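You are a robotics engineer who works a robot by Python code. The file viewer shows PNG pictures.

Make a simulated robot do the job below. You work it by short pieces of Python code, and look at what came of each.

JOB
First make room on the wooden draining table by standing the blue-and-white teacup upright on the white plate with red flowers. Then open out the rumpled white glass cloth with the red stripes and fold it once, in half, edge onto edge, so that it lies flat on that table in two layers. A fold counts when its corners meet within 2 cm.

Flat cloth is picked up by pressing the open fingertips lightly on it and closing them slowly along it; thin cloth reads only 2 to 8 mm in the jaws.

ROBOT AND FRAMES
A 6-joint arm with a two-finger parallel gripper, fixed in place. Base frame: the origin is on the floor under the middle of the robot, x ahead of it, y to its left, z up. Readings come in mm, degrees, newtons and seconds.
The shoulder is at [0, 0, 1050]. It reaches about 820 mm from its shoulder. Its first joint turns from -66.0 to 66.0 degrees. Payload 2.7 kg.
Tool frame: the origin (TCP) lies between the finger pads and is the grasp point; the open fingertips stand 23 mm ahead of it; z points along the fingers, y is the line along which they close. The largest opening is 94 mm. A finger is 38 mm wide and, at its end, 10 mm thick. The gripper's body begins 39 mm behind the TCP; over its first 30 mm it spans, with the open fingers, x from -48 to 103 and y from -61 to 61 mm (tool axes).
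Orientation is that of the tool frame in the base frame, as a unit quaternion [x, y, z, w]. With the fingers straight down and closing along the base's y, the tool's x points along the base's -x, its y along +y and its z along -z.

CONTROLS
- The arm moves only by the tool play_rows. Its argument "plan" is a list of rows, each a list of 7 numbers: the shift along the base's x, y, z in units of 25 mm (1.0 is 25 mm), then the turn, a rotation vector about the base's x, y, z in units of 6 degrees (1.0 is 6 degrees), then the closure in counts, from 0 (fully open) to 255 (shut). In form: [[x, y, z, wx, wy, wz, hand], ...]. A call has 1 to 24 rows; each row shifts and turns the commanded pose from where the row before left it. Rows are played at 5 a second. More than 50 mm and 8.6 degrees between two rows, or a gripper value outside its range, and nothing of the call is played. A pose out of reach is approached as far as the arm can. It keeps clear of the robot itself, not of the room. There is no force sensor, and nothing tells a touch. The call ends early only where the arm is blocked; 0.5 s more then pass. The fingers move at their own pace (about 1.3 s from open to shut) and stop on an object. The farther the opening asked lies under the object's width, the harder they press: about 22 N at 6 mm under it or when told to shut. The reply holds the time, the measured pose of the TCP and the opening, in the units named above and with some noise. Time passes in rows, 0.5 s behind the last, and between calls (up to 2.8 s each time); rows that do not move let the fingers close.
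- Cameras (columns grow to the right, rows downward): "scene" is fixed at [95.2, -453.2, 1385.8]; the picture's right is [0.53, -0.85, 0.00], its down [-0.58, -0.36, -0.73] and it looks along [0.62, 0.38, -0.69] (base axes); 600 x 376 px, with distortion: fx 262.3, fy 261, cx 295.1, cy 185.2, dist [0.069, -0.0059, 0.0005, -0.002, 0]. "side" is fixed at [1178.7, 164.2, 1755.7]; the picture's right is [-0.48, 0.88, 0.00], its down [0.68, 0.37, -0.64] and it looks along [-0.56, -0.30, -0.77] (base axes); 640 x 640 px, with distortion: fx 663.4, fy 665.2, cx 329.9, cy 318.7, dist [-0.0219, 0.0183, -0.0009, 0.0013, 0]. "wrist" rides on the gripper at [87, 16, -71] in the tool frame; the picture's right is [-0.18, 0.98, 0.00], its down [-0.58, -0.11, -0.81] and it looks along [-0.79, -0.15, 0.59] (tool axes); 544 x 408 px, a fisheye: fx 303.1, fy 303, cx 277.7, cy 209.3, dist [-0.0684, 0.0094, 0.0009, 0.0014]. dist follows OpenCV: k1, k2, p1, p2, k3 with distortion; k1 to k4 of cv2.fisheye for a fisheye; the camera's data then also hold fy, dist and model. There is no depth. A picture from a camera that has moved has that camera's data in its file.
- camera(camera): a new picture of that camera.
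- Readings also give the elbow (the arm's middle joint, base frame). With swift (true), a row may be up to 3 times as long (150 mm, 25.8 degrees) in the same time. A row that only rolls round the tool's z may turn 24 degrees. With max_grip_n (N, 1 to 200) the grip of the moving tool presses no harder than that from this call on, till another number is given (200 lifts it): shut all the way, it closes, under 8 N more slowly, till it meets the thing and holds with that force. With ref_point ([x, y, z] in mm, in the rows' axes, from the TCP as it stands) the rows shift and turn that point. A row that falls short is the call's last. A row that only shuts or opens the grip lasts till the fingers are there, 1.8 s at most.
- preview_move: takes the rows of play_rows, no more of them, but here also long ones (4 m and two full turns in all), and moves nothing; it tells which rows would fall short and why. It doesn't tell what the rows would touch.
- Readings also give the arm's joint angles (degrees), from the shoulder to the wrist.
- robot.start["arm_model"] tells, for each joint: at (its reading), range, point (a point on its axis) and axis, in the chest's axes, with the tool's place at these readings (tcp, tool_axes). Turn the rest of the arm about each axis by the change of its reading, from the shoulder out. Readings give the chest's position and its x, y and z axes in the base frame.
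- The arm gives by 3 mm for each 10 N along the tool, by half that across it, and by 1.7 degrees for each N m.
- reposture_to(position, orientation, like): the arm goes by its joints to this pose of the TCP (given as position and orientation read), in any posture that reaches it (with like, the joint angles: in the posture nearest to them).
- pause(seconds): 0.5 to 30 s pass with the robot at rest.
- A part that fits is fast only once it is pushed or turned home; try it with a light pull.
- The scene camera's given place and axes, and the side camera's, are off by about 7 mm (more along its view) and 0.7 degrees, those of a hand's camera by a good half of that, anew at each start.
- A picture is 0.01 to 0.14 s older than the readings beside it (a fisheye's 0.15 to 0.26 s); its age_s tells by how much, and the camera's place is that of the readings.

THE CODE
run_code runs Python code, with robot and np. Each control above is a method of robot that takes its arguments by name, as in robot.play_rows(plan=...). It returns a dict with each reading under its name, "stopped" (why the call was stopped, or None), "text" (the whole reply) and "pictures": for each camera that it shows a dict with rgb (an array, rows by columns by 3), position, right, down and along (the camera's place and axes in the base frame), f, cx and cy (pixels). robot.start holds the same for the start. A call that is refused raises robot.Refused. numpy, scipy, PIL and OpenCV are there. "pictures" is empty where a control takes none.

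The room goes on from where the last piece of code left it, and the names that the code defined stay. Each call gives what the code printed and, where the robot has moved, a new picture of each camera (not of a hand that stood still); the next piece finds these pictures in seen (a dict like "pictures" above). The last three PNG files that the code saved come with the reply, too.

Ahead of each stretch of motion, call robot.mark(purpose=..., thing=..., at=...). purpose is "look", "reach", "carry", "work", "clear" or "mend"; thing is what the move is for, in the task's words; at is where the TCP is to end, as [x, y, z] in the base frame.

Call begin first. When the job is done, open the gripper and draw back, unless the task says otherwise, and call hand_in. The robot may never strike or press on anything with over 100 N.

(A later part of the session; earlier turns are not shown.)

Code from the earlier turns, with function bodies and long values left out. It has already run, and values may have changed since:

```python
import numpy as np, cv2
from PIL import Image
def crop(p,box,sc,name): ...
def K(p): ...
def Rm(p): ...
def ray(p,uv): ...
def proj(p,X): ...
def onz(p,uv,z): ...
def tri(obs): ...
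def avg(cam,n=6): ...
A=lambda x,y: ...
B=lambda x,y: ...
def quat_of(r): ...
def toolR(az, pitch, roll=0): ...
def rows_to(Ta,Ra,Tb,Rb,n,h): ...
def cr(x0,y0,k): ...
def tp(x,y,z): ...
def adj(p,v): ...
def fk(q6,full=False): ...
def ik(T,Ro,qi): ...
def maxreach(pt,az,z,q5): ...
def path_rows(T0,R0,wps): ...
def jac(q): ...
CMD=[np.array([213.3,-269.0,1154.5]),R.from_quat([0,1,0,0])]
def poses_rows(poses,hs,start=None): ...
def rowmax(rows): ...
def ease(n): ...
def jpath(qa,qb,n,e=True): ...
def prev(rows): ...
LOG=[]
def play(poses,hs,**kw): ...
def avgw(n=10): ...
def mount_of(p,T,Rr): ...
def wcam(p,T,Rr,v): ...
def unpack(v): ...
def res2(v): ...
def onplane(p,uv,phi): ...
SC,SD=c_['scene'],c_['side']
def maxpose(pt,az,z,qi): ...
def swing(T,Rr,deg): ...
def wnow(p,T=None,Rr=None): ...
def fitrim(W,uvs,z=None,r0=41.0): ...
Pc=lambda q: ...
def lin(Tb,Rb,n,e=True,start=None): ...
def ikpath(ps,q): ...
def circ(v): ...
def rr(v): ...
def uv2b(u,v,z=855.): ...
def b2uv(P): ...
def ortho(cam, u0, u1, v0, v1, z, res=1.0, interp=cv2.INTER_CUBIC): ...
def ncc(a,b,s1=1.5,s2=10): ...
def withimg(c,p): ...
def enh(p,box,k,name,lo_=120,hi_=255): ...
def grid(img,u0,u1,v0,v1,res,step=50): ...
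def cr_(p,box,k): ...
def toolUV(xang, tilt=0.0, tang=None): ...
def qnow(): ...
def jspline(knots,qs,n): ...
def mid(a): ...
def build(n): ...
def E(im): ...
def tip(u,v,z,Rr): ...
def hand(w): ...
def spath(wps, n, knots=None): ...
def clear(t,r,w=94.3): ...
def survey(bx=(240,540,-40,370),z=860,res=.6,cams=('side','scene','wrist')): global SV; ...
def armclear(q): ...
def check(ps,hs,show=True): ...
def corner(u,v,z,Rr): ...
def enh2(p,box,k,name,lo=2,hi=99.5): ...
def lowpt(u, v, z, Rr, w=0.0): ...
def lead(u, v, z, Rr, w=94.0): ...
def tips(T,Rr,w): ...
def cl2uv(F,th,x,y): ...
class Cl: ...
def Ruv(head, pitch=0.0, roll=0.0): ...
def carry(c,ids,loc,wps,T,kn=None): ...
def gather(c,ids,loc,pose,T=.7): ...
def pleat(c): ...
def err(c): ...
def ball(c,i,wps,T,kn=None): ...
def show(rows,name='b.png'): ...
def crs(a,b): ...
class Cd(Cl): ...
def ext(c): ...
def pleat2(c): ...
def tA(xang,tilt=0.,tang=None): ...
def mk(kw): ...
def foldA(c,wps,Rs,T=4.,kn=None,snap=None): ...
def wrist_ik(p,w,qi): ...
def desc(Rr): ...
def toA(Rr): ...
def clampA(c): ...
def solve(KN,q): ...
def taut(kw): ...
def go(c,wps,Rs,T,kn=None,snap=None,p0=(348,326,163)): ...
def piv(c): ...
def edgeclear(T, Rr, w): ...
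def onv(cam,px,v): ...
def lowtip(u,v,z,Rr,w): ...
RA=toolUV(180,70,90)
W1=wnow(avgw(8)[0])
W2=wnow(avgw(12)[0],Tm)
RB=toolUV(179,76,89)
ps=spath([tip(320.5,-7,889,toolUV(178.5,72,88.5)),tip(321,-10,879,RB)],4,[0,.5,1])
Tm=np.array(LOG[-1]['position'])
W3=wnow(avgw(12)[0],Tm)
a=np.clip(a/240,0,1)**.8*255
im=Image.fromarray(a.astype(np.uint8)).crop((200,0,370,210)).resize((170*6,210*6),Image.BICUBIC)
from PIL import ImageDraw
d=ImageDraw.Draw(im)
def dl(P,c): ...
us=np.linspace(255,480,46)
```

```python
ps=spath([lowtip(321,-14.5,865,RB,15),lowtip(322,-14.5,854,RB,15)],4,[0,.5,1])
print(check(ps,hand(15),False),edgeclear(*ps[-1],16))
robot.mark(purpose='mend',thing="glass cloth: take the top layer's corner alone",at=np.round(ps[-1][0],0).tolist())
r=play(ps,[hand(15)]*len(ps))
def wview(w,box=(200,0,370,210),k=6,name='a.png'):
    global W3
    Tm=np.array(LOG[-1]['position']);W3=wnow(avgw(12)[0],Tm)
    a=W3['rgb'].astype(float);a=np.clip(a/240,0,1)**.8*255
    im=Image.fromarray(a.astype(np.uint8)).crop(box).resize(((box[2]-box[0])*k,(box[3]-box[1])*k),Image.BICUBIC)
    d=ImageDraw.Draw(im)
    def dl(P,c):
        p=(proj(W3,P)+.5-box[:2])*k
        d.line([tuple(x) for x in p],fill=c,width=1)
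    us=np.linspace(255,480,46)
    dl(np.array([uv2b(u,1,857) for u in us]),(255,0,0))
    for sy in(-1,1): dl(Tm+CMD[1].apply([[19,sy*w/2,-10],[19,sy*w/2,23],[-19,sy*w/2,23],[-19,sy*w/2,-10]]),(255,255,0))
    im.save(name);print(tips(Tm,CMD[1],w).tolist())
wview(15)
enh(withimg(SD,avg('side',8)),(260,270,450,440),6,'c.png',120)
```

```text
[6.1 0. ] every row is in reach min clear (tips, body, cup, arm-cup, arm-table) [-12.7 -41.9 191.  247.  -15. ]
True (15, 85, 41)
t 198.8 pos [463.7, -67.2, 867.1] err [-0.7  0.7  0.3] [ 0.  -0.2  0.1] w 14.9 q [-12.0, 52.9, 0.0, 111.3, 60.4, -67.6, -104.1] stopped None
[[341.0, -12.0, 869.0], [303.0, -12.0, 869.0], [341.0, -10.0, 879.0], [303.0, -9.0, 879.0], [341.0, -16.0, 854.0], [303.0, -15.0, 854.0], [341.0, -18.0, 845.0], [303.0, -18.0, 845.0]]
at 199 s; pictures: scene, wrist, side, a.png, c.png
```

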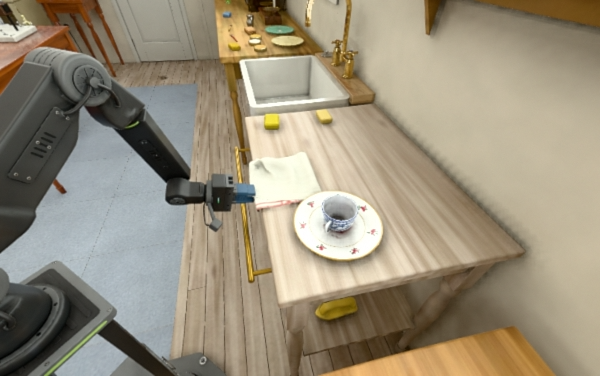

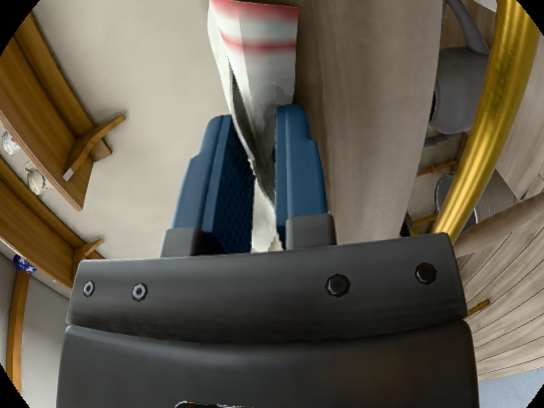

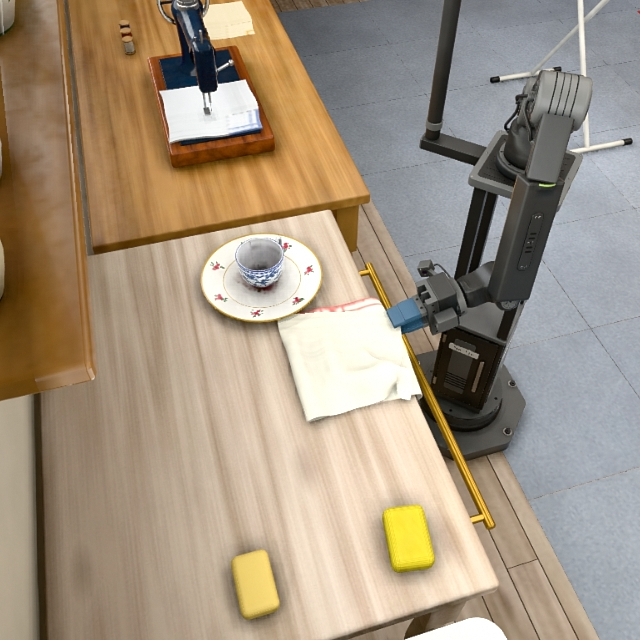

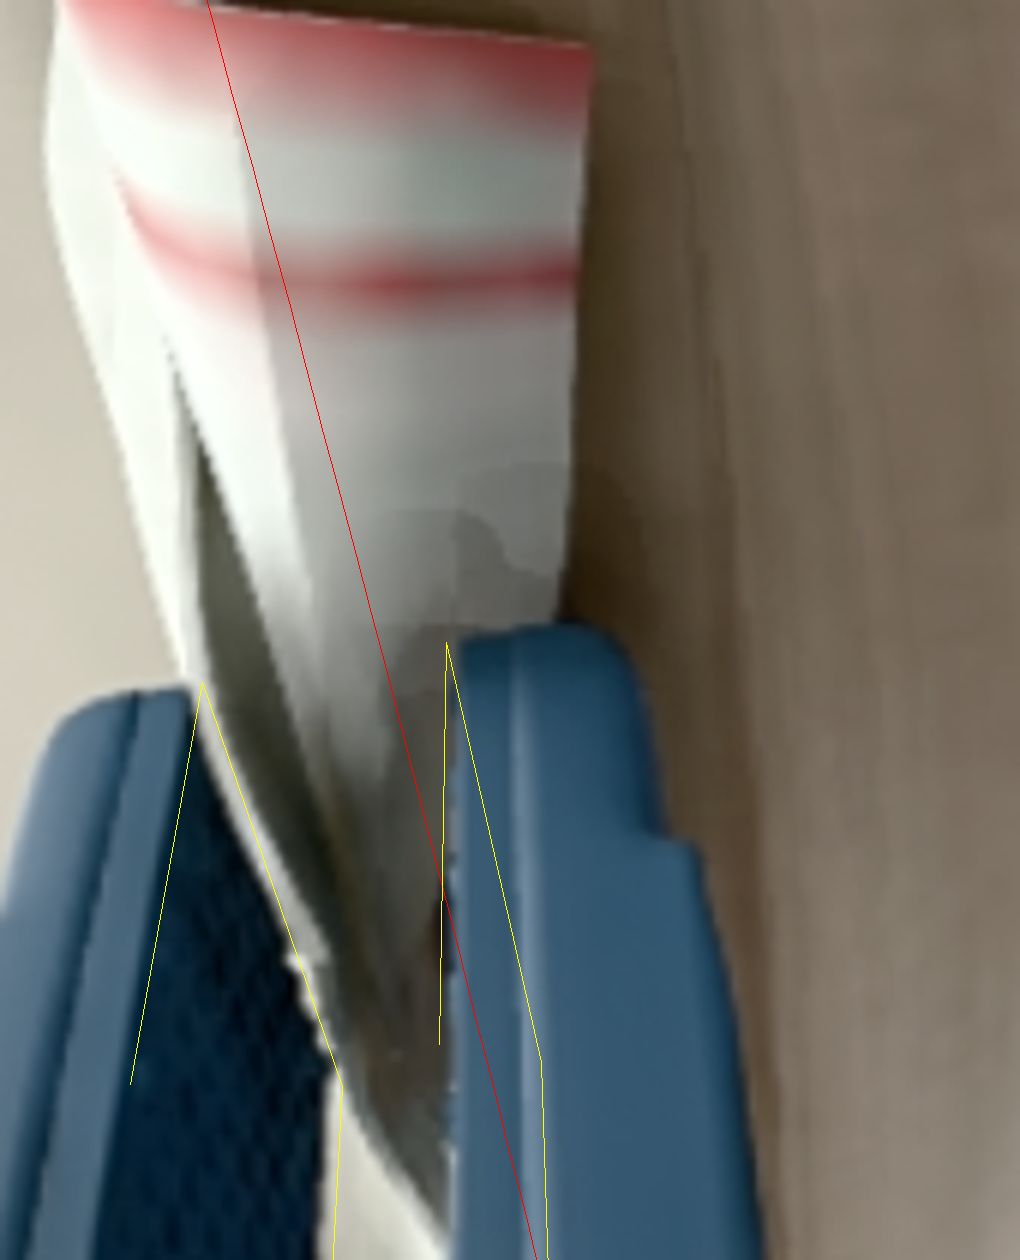

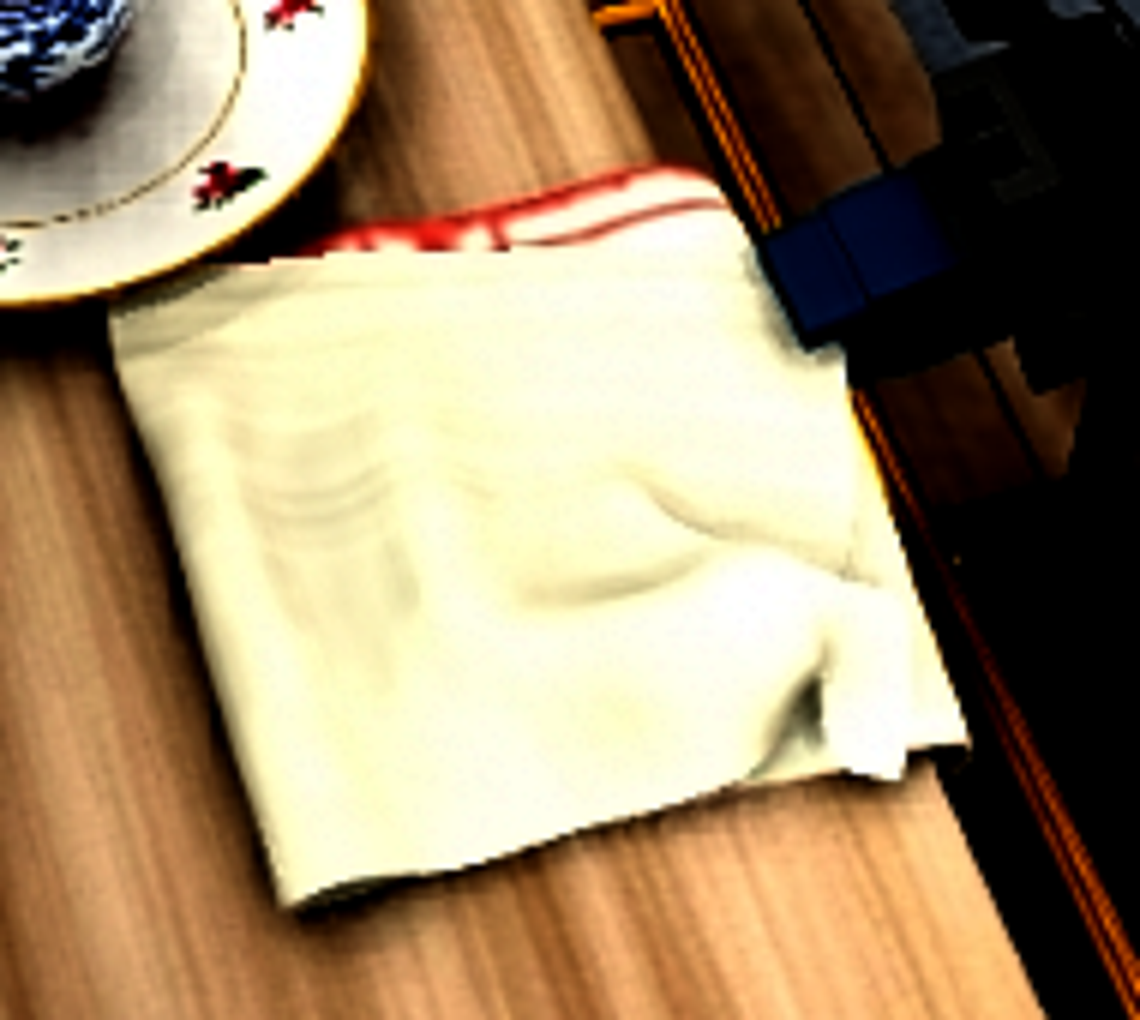

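```python
W3=wnow(avgw(30)[0],np.array(LOG[-1]['position']))
a=W3['rgb'].astype(float);a=np.clip(a/200,0,1)**.7*255
crop({'rgb':a.astype(np.uint8)},(215,90,315,220),9,'a.png')
for px in [(248.3,159),(298,8),(293,100),(225,45),(240,90),(256,135)]:
    print(px,[onv(W3,np.array(px,float),v).tolist() for v in(-25,-20,-15,-10,-3)])
enh(withimg(SC,avg('scene',16)),(225,145,305,225),12,'b.png',60)
```

```text
(248.3, 159) [[315.0, -25.0, 868.4], [319.6, -20.0, 868.7], [324.3, -15.0, 869.0], [328.9, -10.0, 869.2], [335.4, -3.0, 869.6]]
(298, 8) [[264.8, -25.0, 842.7], [266.2, -20.0, 841.4], [267.7, -15.0, 840.0], [269.2, -10.0, 838.6], [271.2, -3.0, 836.7]]
(293, 100) [[295.7, -25.0, 848.9], [299.1, -20.0, 847.9], [302.5, -15.0, 847.0], [306.0, -10.0, 846.0], [310.7, -3.0, 844.7]]
(225, 45) [[270.6, -25.0, 864.4], [272.5, -20.0, 864.4], [274.3, -15.0, 864.4], [276.2, -10.0, 864.4], [278.8, -3.0, 864.4]]
(240, 90) [[286.6, -25.0, 864.0], [289.4, -20.0, 864.0], [292.3, -15.0, 864.0], [295.1, -10.0, 864.0], [299.1, -3.0, 864.0]]
(256, 135) [[305.4, -25.0, 863.3], [309.5, -20.0, 863.3], [313.5, -15.0, 863.2], [317.6, -10.0, 863.2], [323.2, -3.0, 863.1]]
at 199 s; pictures: a.png, b.png
```

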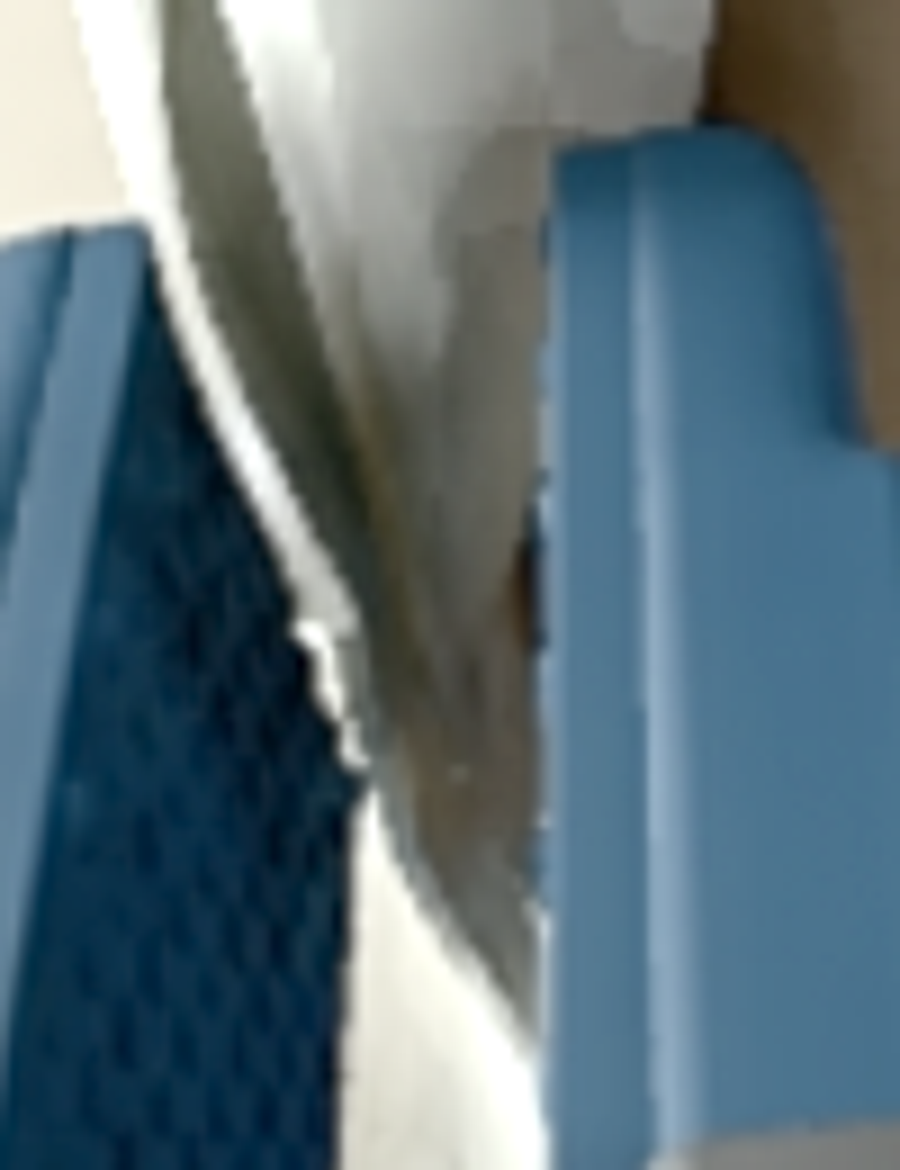

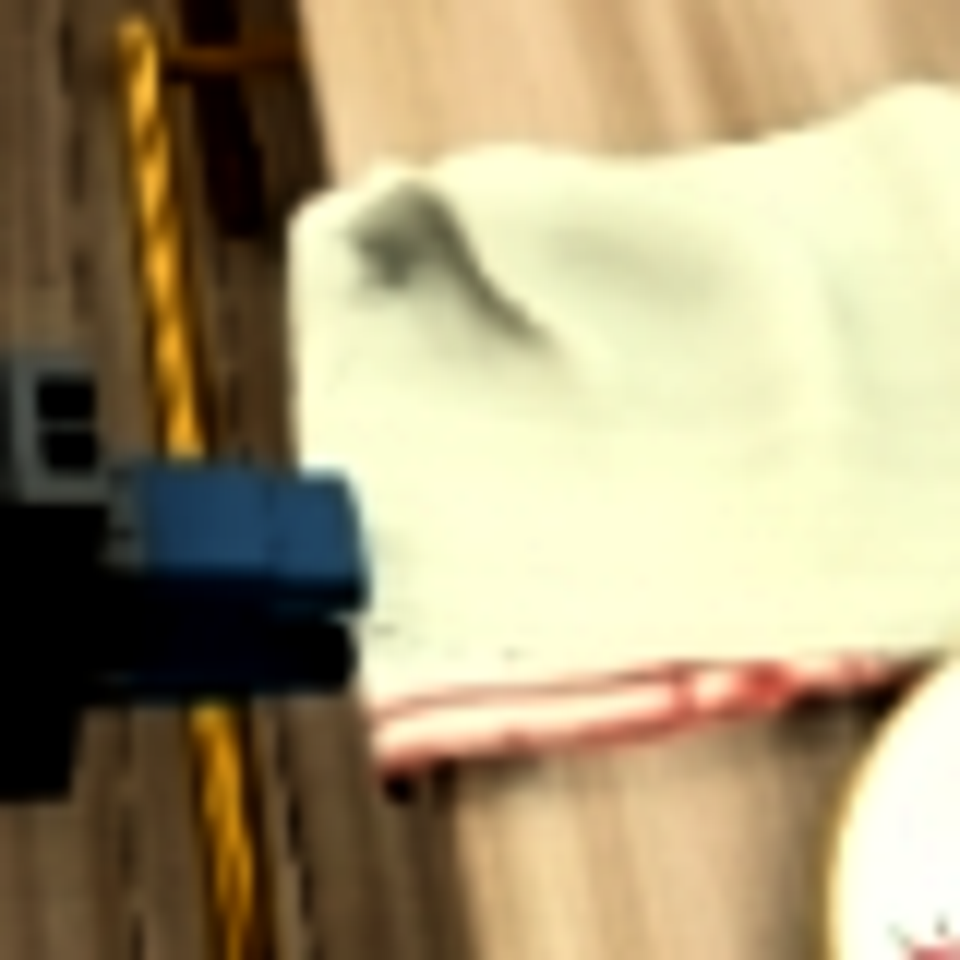

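```python
sc=withimg(SC,avg('scene',16))
for px in [(225+385/12-.5,145+770/12-.5),(225+390/12-.5,145+765/12-.5)]:
    X,res=tri([(W3,np.array([298.5,7.])),(sc,np.array(px))]);print(b2uv(X),res)
print(b2uv(W3['position']))
for px in [(254.4,160),(274,153),(275,140),(274,170),(270,195)]:
    print(px,[onv(W3,np.array(px,float),v).tolist() for v in(-25,-20,-15,-10,-3)])
def g(p,box,k):
    a=p['rgb'].astype(float);a=np.clip(a/220,0,1)**.7*255
    return np.array(Image.fromarray(a.astype(np.uint8)).crop(box).resize(((box[2]-box[0])*k,(box[3]-box[1])*k),Image.BICUBIC))
Image.fromarray(np.hstack([g(p,(190,0,340,260),4) for p in(W1,W2,W3)])).save('a.png')
```

```text
[270.7 -12.2 841.3] [array([-5.6,  8.1]), array([0.2, 1.2])]
[271.5 -10.9 841.3] [array([-6.3,  9. ]), array([0.2, 1.4])]
[ 241.3 -104.4  864.2]
(254.4, 160) [[316.4, -25.0, 866.5], [321.1, -20.0, 866.6], [325.8, -15.0, 866.8], [330.6, -10.0, 866.9], [337.2, -3.0, 867.1]]
(274, 153) [[315.9, -25.0, 859.0], [320.6, -20.0, 858.7], [325.3, -15.0, 858.4], [330.0, -10.0, 858.0], [336.6, -3.0, 857.6]]
(275, 140) [[310.1, -25.0, 857.6], [314.4, -20.0, 857.1], [318.7, -15.0, 856.7], [323.1, -10.0, 856.3], [329.1, -3.0, 855.7]]
(274, 170) [[324.4, -25.0, 860.6], [329.7, -20.0, 860.4], [334.9, -15.0, 860.2], [340.1, -10.0, 860.0], [347.5, -3.0, 859.6]]
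(270, 195) [[338.0, -25.0, 864.9], [344.1, -20.0, 865.0], [350.2, -15.0, 865.0], [356.3, -10.0, 865.1], [364.8, -3.0, 865.1]]
at 199 s; pictures: a.png
```

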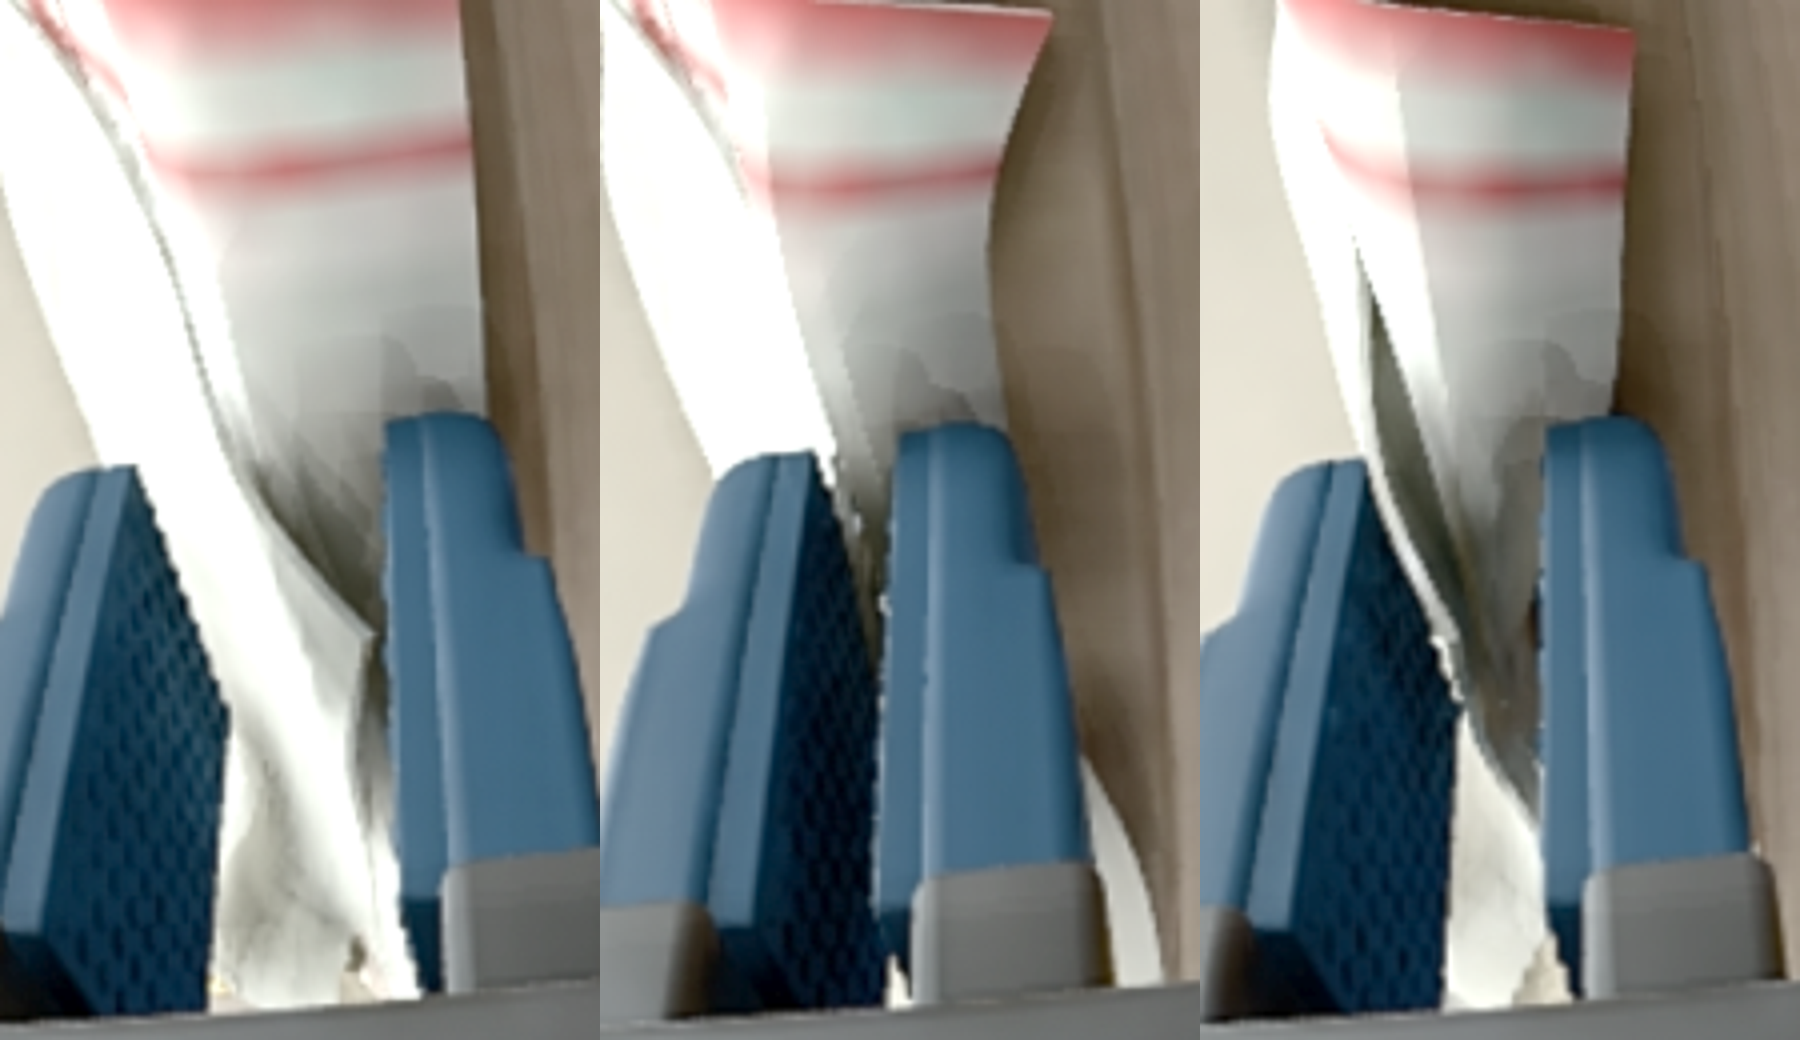

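```python
print(b2uv(CMD[0]+CMD[1].apply([0,0,23])))
ps=[tip(322,-13.7,864,RB),tip(322,-13.7,864,RB)]
r=play(ps,[hand(15),255])
ps=lin(*tip(318,-8,895,toolUV(177,72,87)),5)
print(check(ps,255,False))
robot.mark(purpose='work',thing="glass cloth: lay the top layer's red-side corner on the lower one",at=np.round(tip(272,-18,865,toolUV(163,72,73))[0],0).tolist())
if r['width']>1: r=play(ps,[255]*len(ps))
wview(2,(170,0,400,230),4,'b.png')
enh(withimg(SD,avg('side',8)),(260,270,450,440),6,'c.png',120)
```

```text
[322.  -12.7 861.3]
t 199.9 pos [461.9, -67.7, 870.5] err [-1.8 -0.5  0.9] [-0.1 -0.2  0.1] w 2.8 q [-12.1, 52.4, 0.0, 111.7, 60.5, -67.7, -104.1] stopped None
[8.2 1.1] every row is in reach min clear (tips, body, cup, arm-cup, arm-table) [  2.2 -33.4 186.  239.   -6. ]
True
t 201.3 pos [464.3, -74.5, 902.7] err [-0.4  0.4  0.6] [0.4 0.  0.1] w 2.8 q [-9.9, 44.1, 0.0, 115.2, 59.6, -60.2, -108.4] stopped None
[[337.0, -9.0, 897.0], [299.0, -7.0, 897.0], [337.0, -6.0, 906.0], [299.0, -4.0, 906.0], [337.0, -10.0, 895.0], [299.0, -8.0, 895.0], [337.0, -13.0, 885.0], [299.0, -11.0, 885.0]]
at 202 s; pictures: scene, wrist, side, b.png, c.png
```

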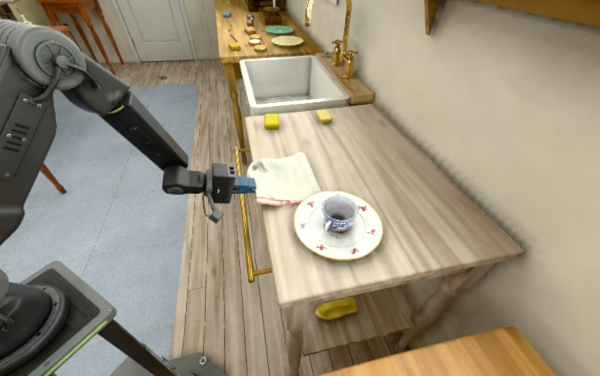

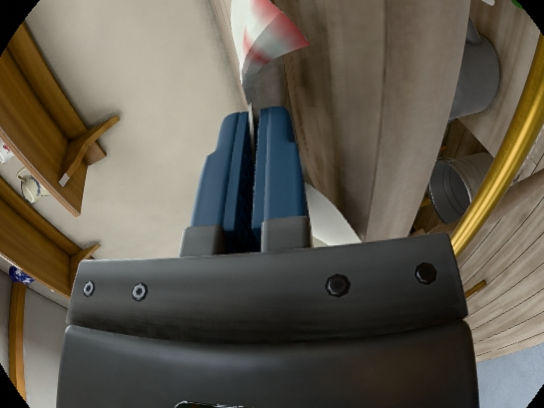

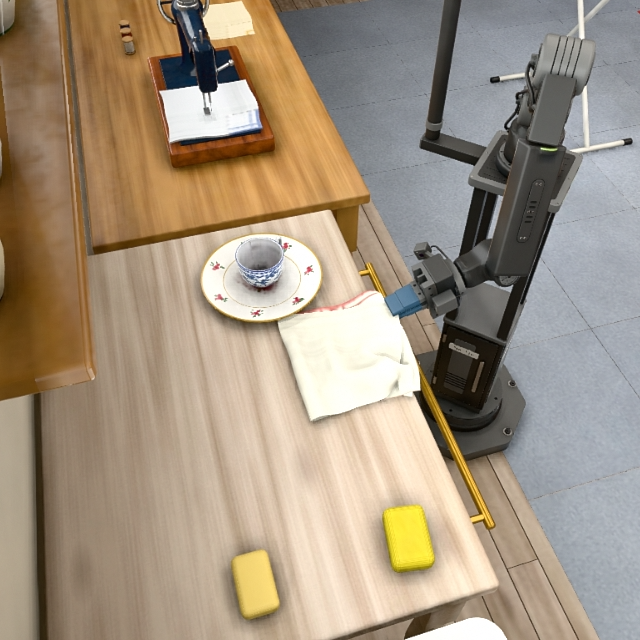

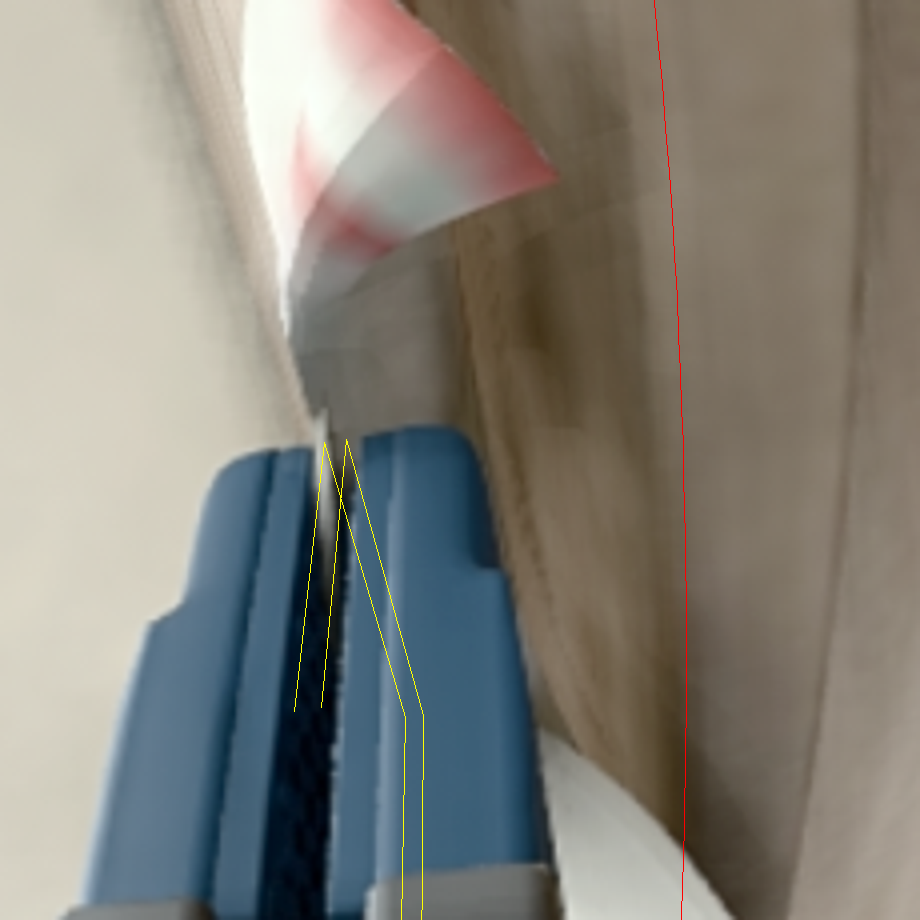

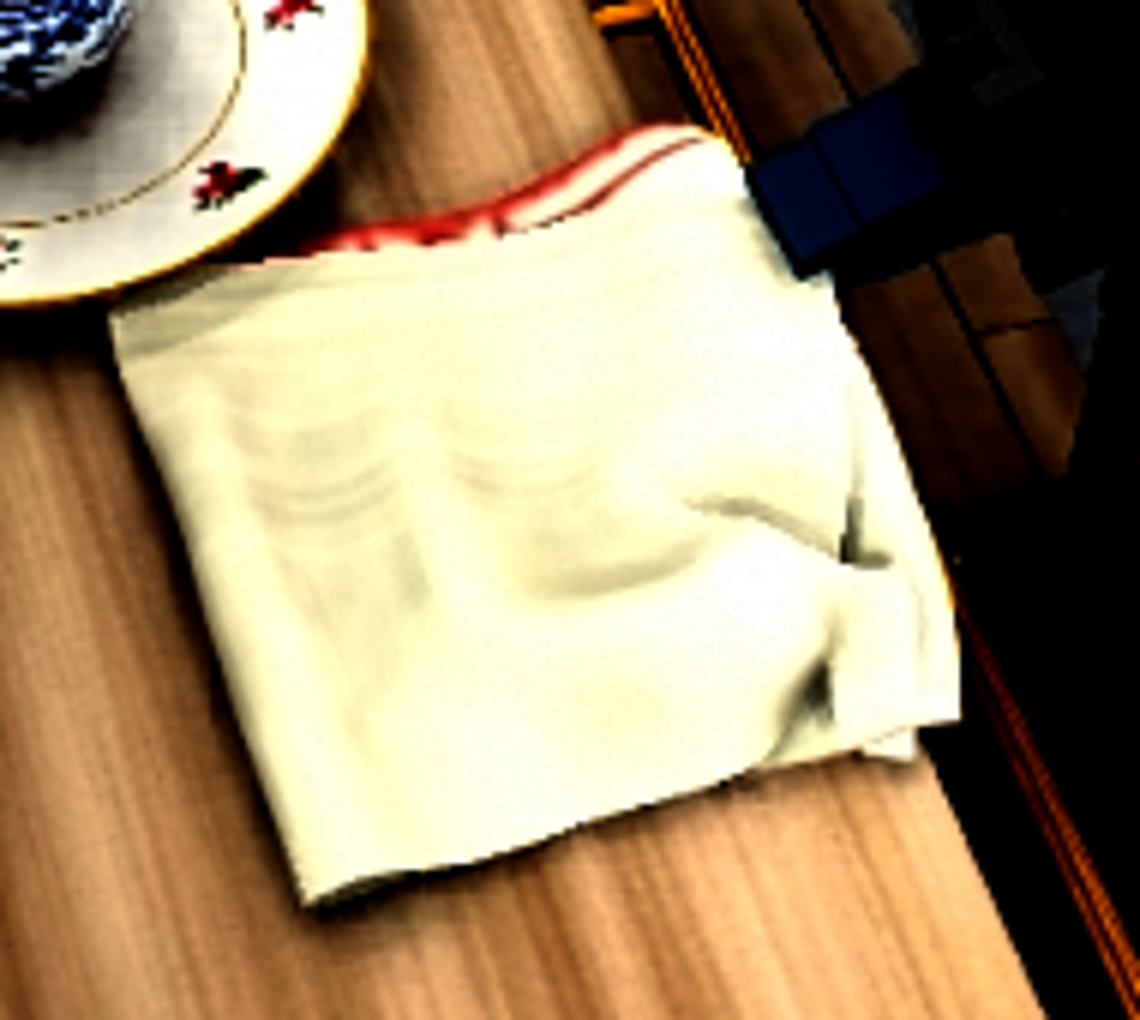

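```python
ps=spath([tip(320,-12.5,880,toolUV(178,74,88)),tip(321,-15.5,865,RB)],4,[0,.5,1])
ps2=lin(*lowtip(289,-20,855,toolUV(180,76,90),20),6,start=ps[-1])
P=ps+[ps[-1]]+ps2;H=[255]*4+[hand(20)]*7
print(check(P,H,False),[edgeclear(*p,20) for p in ps2])
robot.mark(purpose='mend',thing="glass cloth: free the lower layer and take the top corner from the side",at=np.round(P[-1][0],0).tolist())
r=play(P,H)
wview(20,(190,0,370,260),4,'b.png')
survey(bx=(230,530,-80,260),z=860,res=.55)
enh(SV['side'],(260,270,450,440),6,'c.png',120)
```

```text
[8.4 1.1] every row is in reach min clear (tips, body, cup, arm-cup, arm-table) [-11.7 -38.4 177.  239.  -11. ]
True [(19, 89, 46), (19, 89, 47), (20, 89, 47), (20, 89, 47), (21, 90, 48), (21, 90, 48)]
t 204.6 pos [437.1, -88.3, 871.4] err [-0.8 -0.8  1.1] [ 0.2  0.2 -0.1] w 19.8 q [-10.0, 51.1, 0.0, 117.0, 58.3, -69.2, -100.4] stopped None
[[307.0, -15.0, 876.0], [269.0, -15.0, 876.0], [307.0, -13.0, 885.0], [269.0, -13.0, 885.0], [307.0, -20.0, 856.0], [269.0, -20.0, 856.0], [307.0, -22.0, 846.0], [269.0, -22.0, 846.0]]
at 205 s; pictures: scene, wrist, side, b.png, a.png, c.png
```

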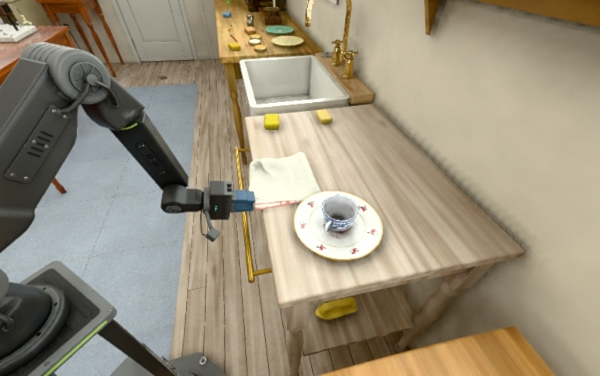

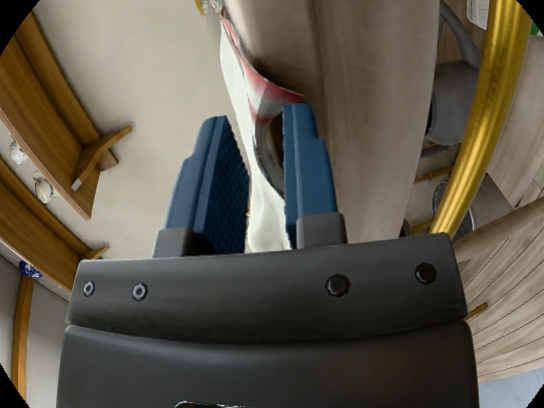

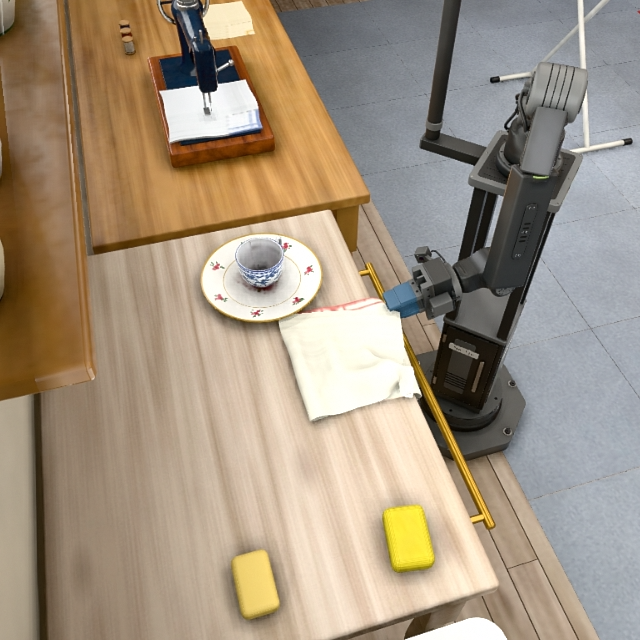

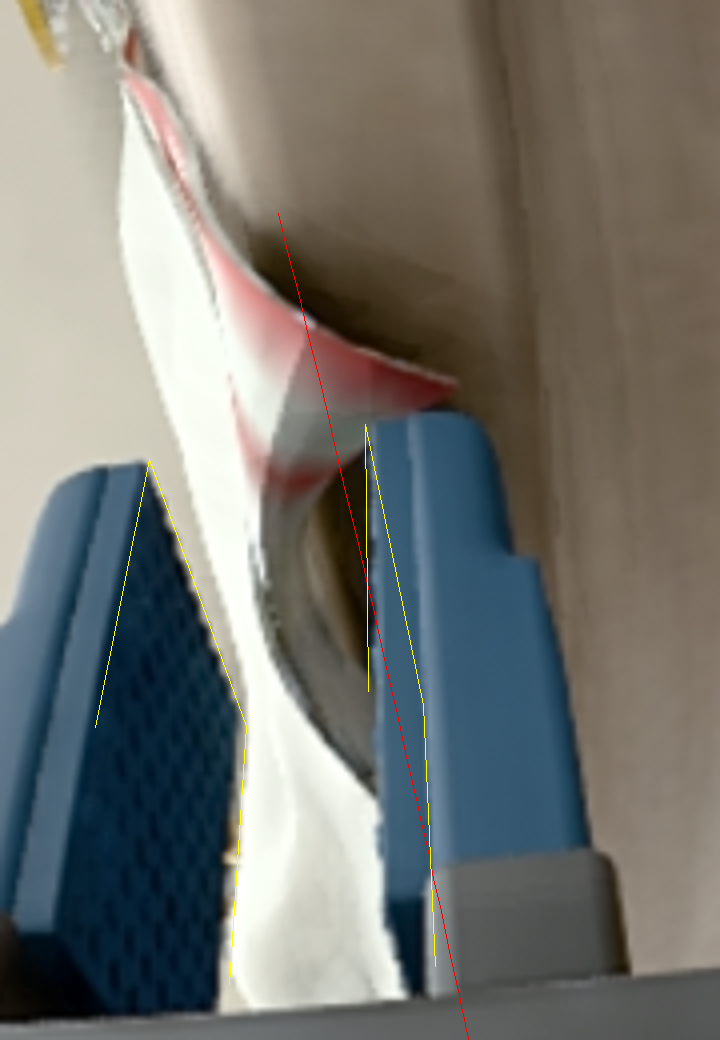

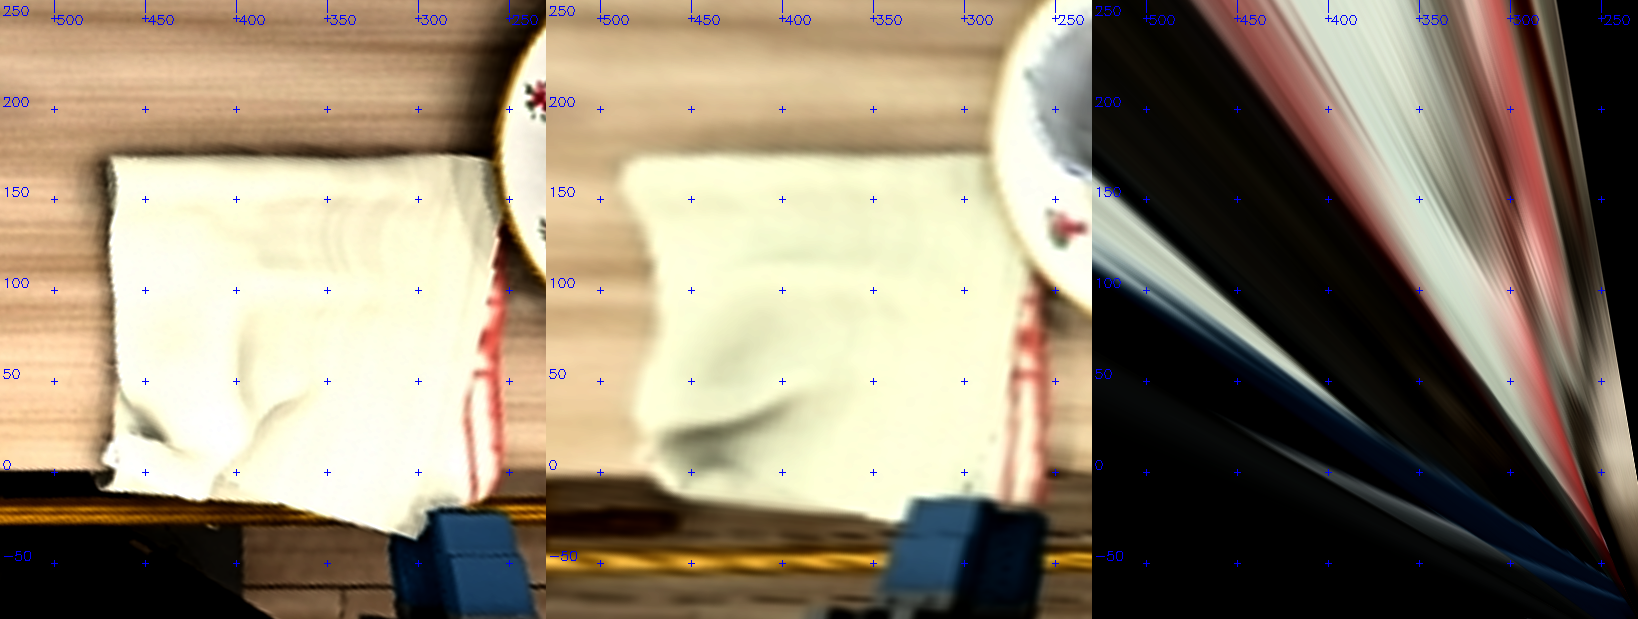

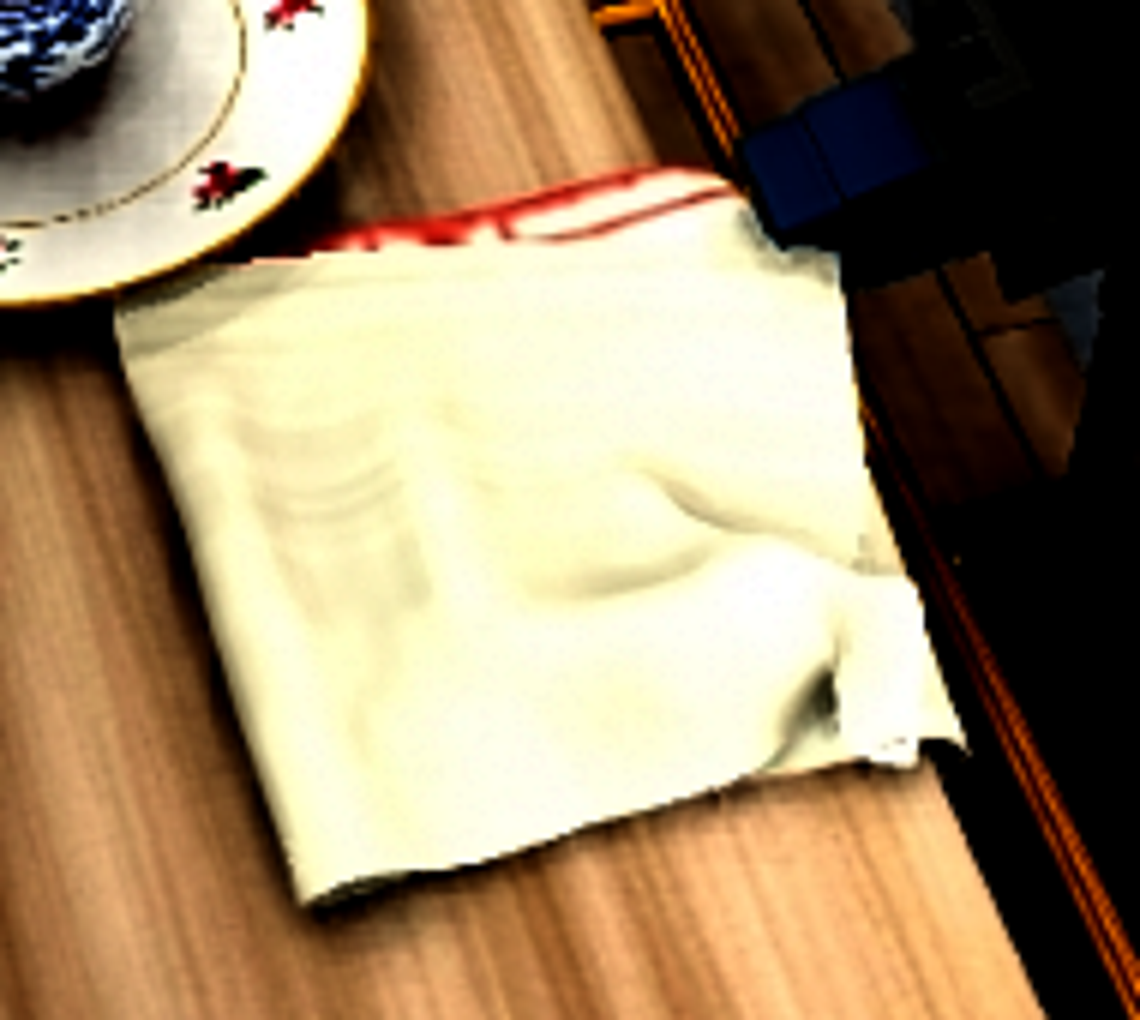

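```python
W4=wnow(avgw(30)[0],np.array(LOG[-1]['position']))
a=W4['rgb'].astype(float);a=np.clip(a/245,0,1)**.9*255
crop({'rgb':a.astype(np.uint8)},(225,70,325,220),8,'a.png')
sd=withimg(SD,avg('side',30));sc=withimg(SC,avg('scene',30))
enh(sd,(360,285,425,350),16,'b.png',100)
enh(sc,(230,175,275,220),20,'c.png',60)
print(b2uv(onz(sd,np.array([260+838/6-.5,270+255/6-.5]),860)),b2uv(onz(sd,np.array([260+838/6-.5,270+255/6-.5]),865)))
for px in [(304.5,96),(280,112),(267,128),(266,142),(273,160),(283,172),(255,150),(283,197)]:
    print(px,[onv(W4,np.array(px,float),v).tolist() for v in(-35,-28,-20,-12)])
```

```text
[[301.8 -36.5 860. ]] [[305.7 -34.5 865. ]]
(304.5, 96) [[257.6, -35.0, 850.7], [262.2, -28.0, 849.0], [267.5, -20.0, 847.1], [272.7, -12.0, 845.1]]
(280, 112) [[261.0, -35.0, 858.9], [265.9, -28.0, 857.9], [271.5, -20.0, 856.9], [277.1, -12.0, 855.9]]
(267, 128) [[265.5, -35.0, 863.9], [270.9, -28.0, 863.4], [277.0, -20.0, 862.9], [283.0, -12.0, 862.4]]
(266, 142) [[270.9, -35.0, 865.3], [276.7, -28.0, 865.0], [283.4, -20.0, 864.6], [290.0, -12.0, 864.3]]
(273, 160) [[279.5, -35.0, 864.6], [286.1, -28.0, 864.3], [293.7, -20.0, 863.9], [301.2, -12.0, 863.4]]
(283, 172) [[286.5, -35.0, 862.3], [293.8, -28.0, 861.7], [302.2, -20.0, 861.1], [310.5, -12.0, 860.4]]
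(255, 150) [[272.8, -35.0, 869.4], [278.8, -28.0, 869.5], [285.6, -20.0, 869.6], [292.5, -12.0, 869.7]]
(283, 197) [[300.0, -35.0, 864.6], [308.5, -28.0, 864.2], [318.3, -20.0, 863.8], [328.1, -12.0, 863.4]]
at 205 s; pictures: a.png, b.png, c.png
```

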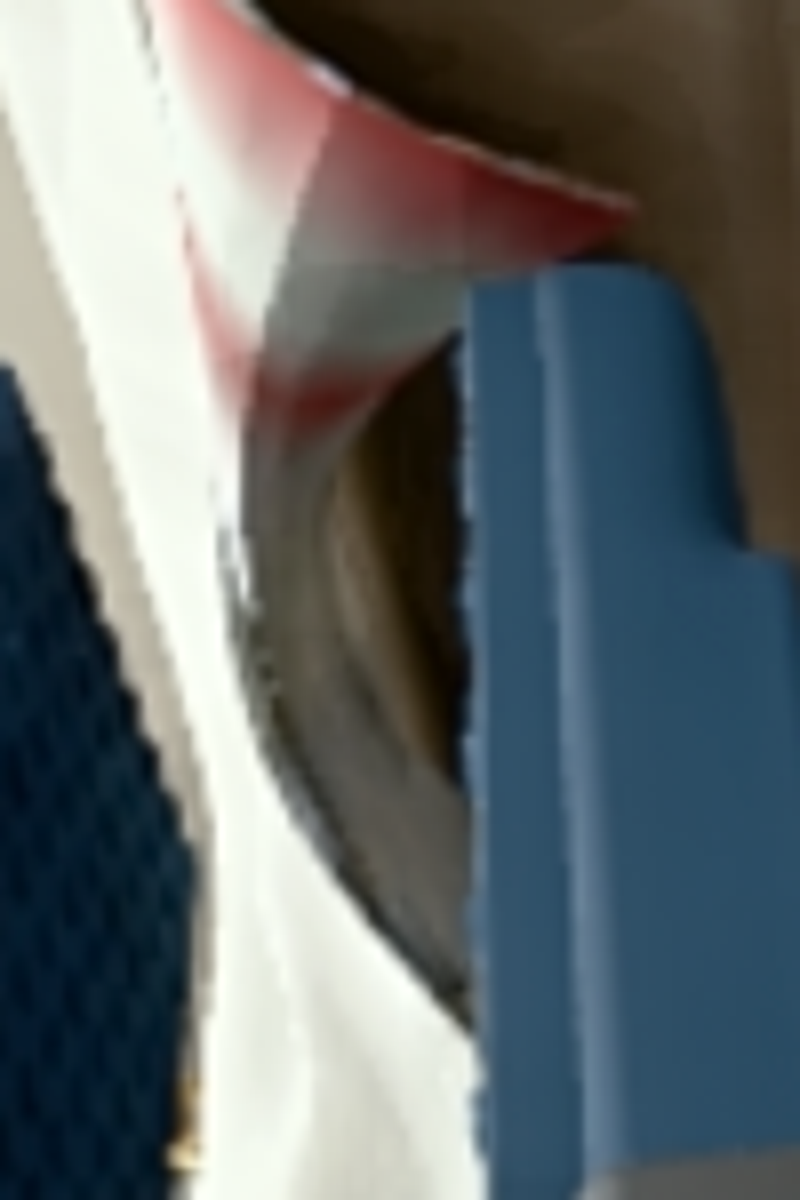

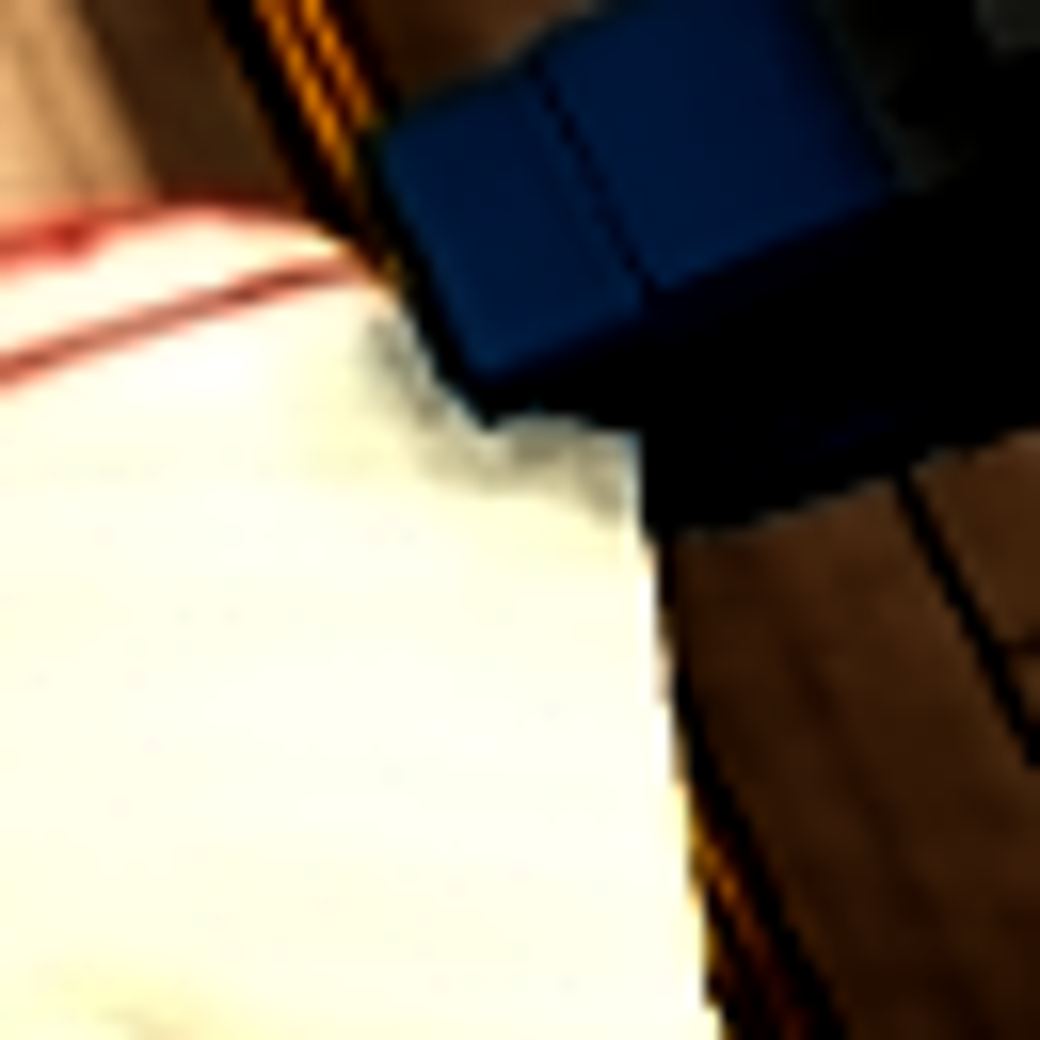

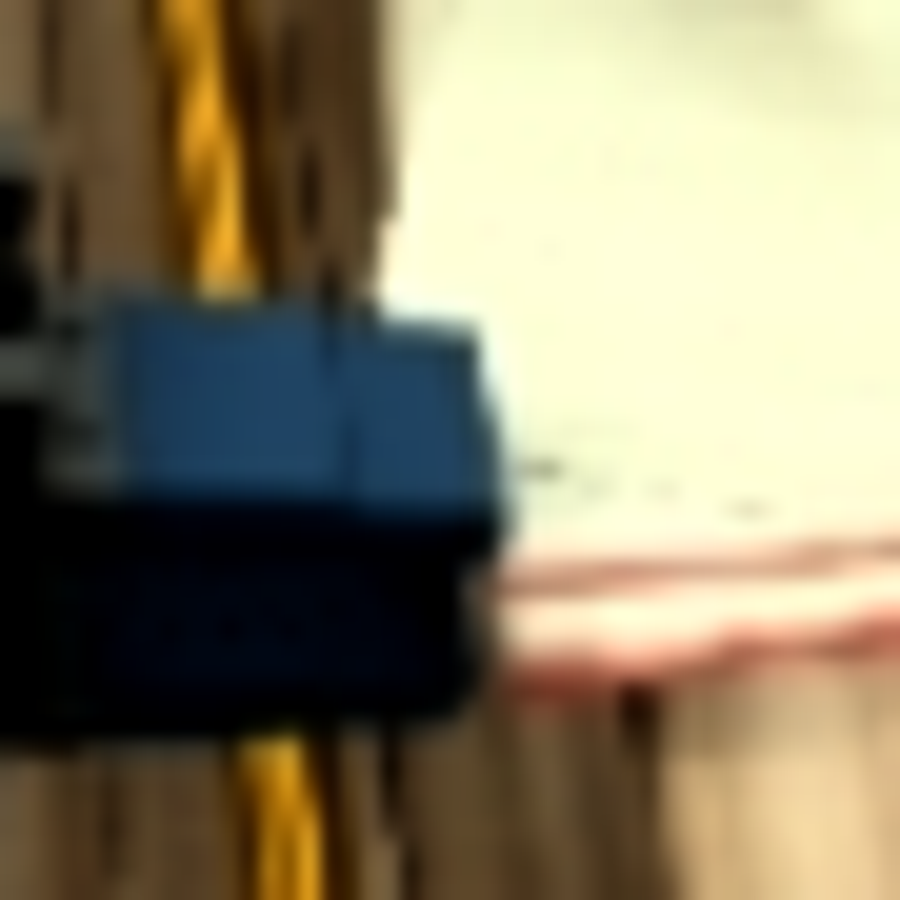

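```python
P=lin(*lowtip(291,-26,842,toolUV(180,78,90),20),4)
print(check(P,hand(20),False),[edgeclear(*p,20) for p in P])
r=play(P,[hand(20)]*4)
wview(20,(190,0,370,260),4,'b.png')
survey(bx=(230,530,-80,260),z=860,res=.55)
enh(SV['side'],(260,270,450,440),6,'c.png',120)
```

```text
[4.5 0.6] every row is in reach min clear (tips, body, cup, arm-cup, arm-table) [-24.8 -54.  179.  241.  -28. ]
True [(22, 91, 47), (22, 91, 45), (23, 92, 44), (23, 92, 42)]
t 205.8 pos [433.4, -80.6, 856.4] err [-1.3  0.8 -0.2] [ 0.3  0.1 -0.3] w 19.8 q [-11.5, 54.8, 0.0, 115.7, 59.0, -72.6, -98.4] stopped None
[[310.0, -23.0, 861.0], [272.0, -23.0, 861.0], [310.0, -21.0, 871.0], [272.0, -21.0, 871.0], [310.0, -27.0, 842.0], [272.0, -27.0, 842.0], [310.0, -30.0, 832.0], [272.0, -30.0, 832.0]]
at 206 s; pictures: scene, wrist, side, b.png, a.png, c.png
```

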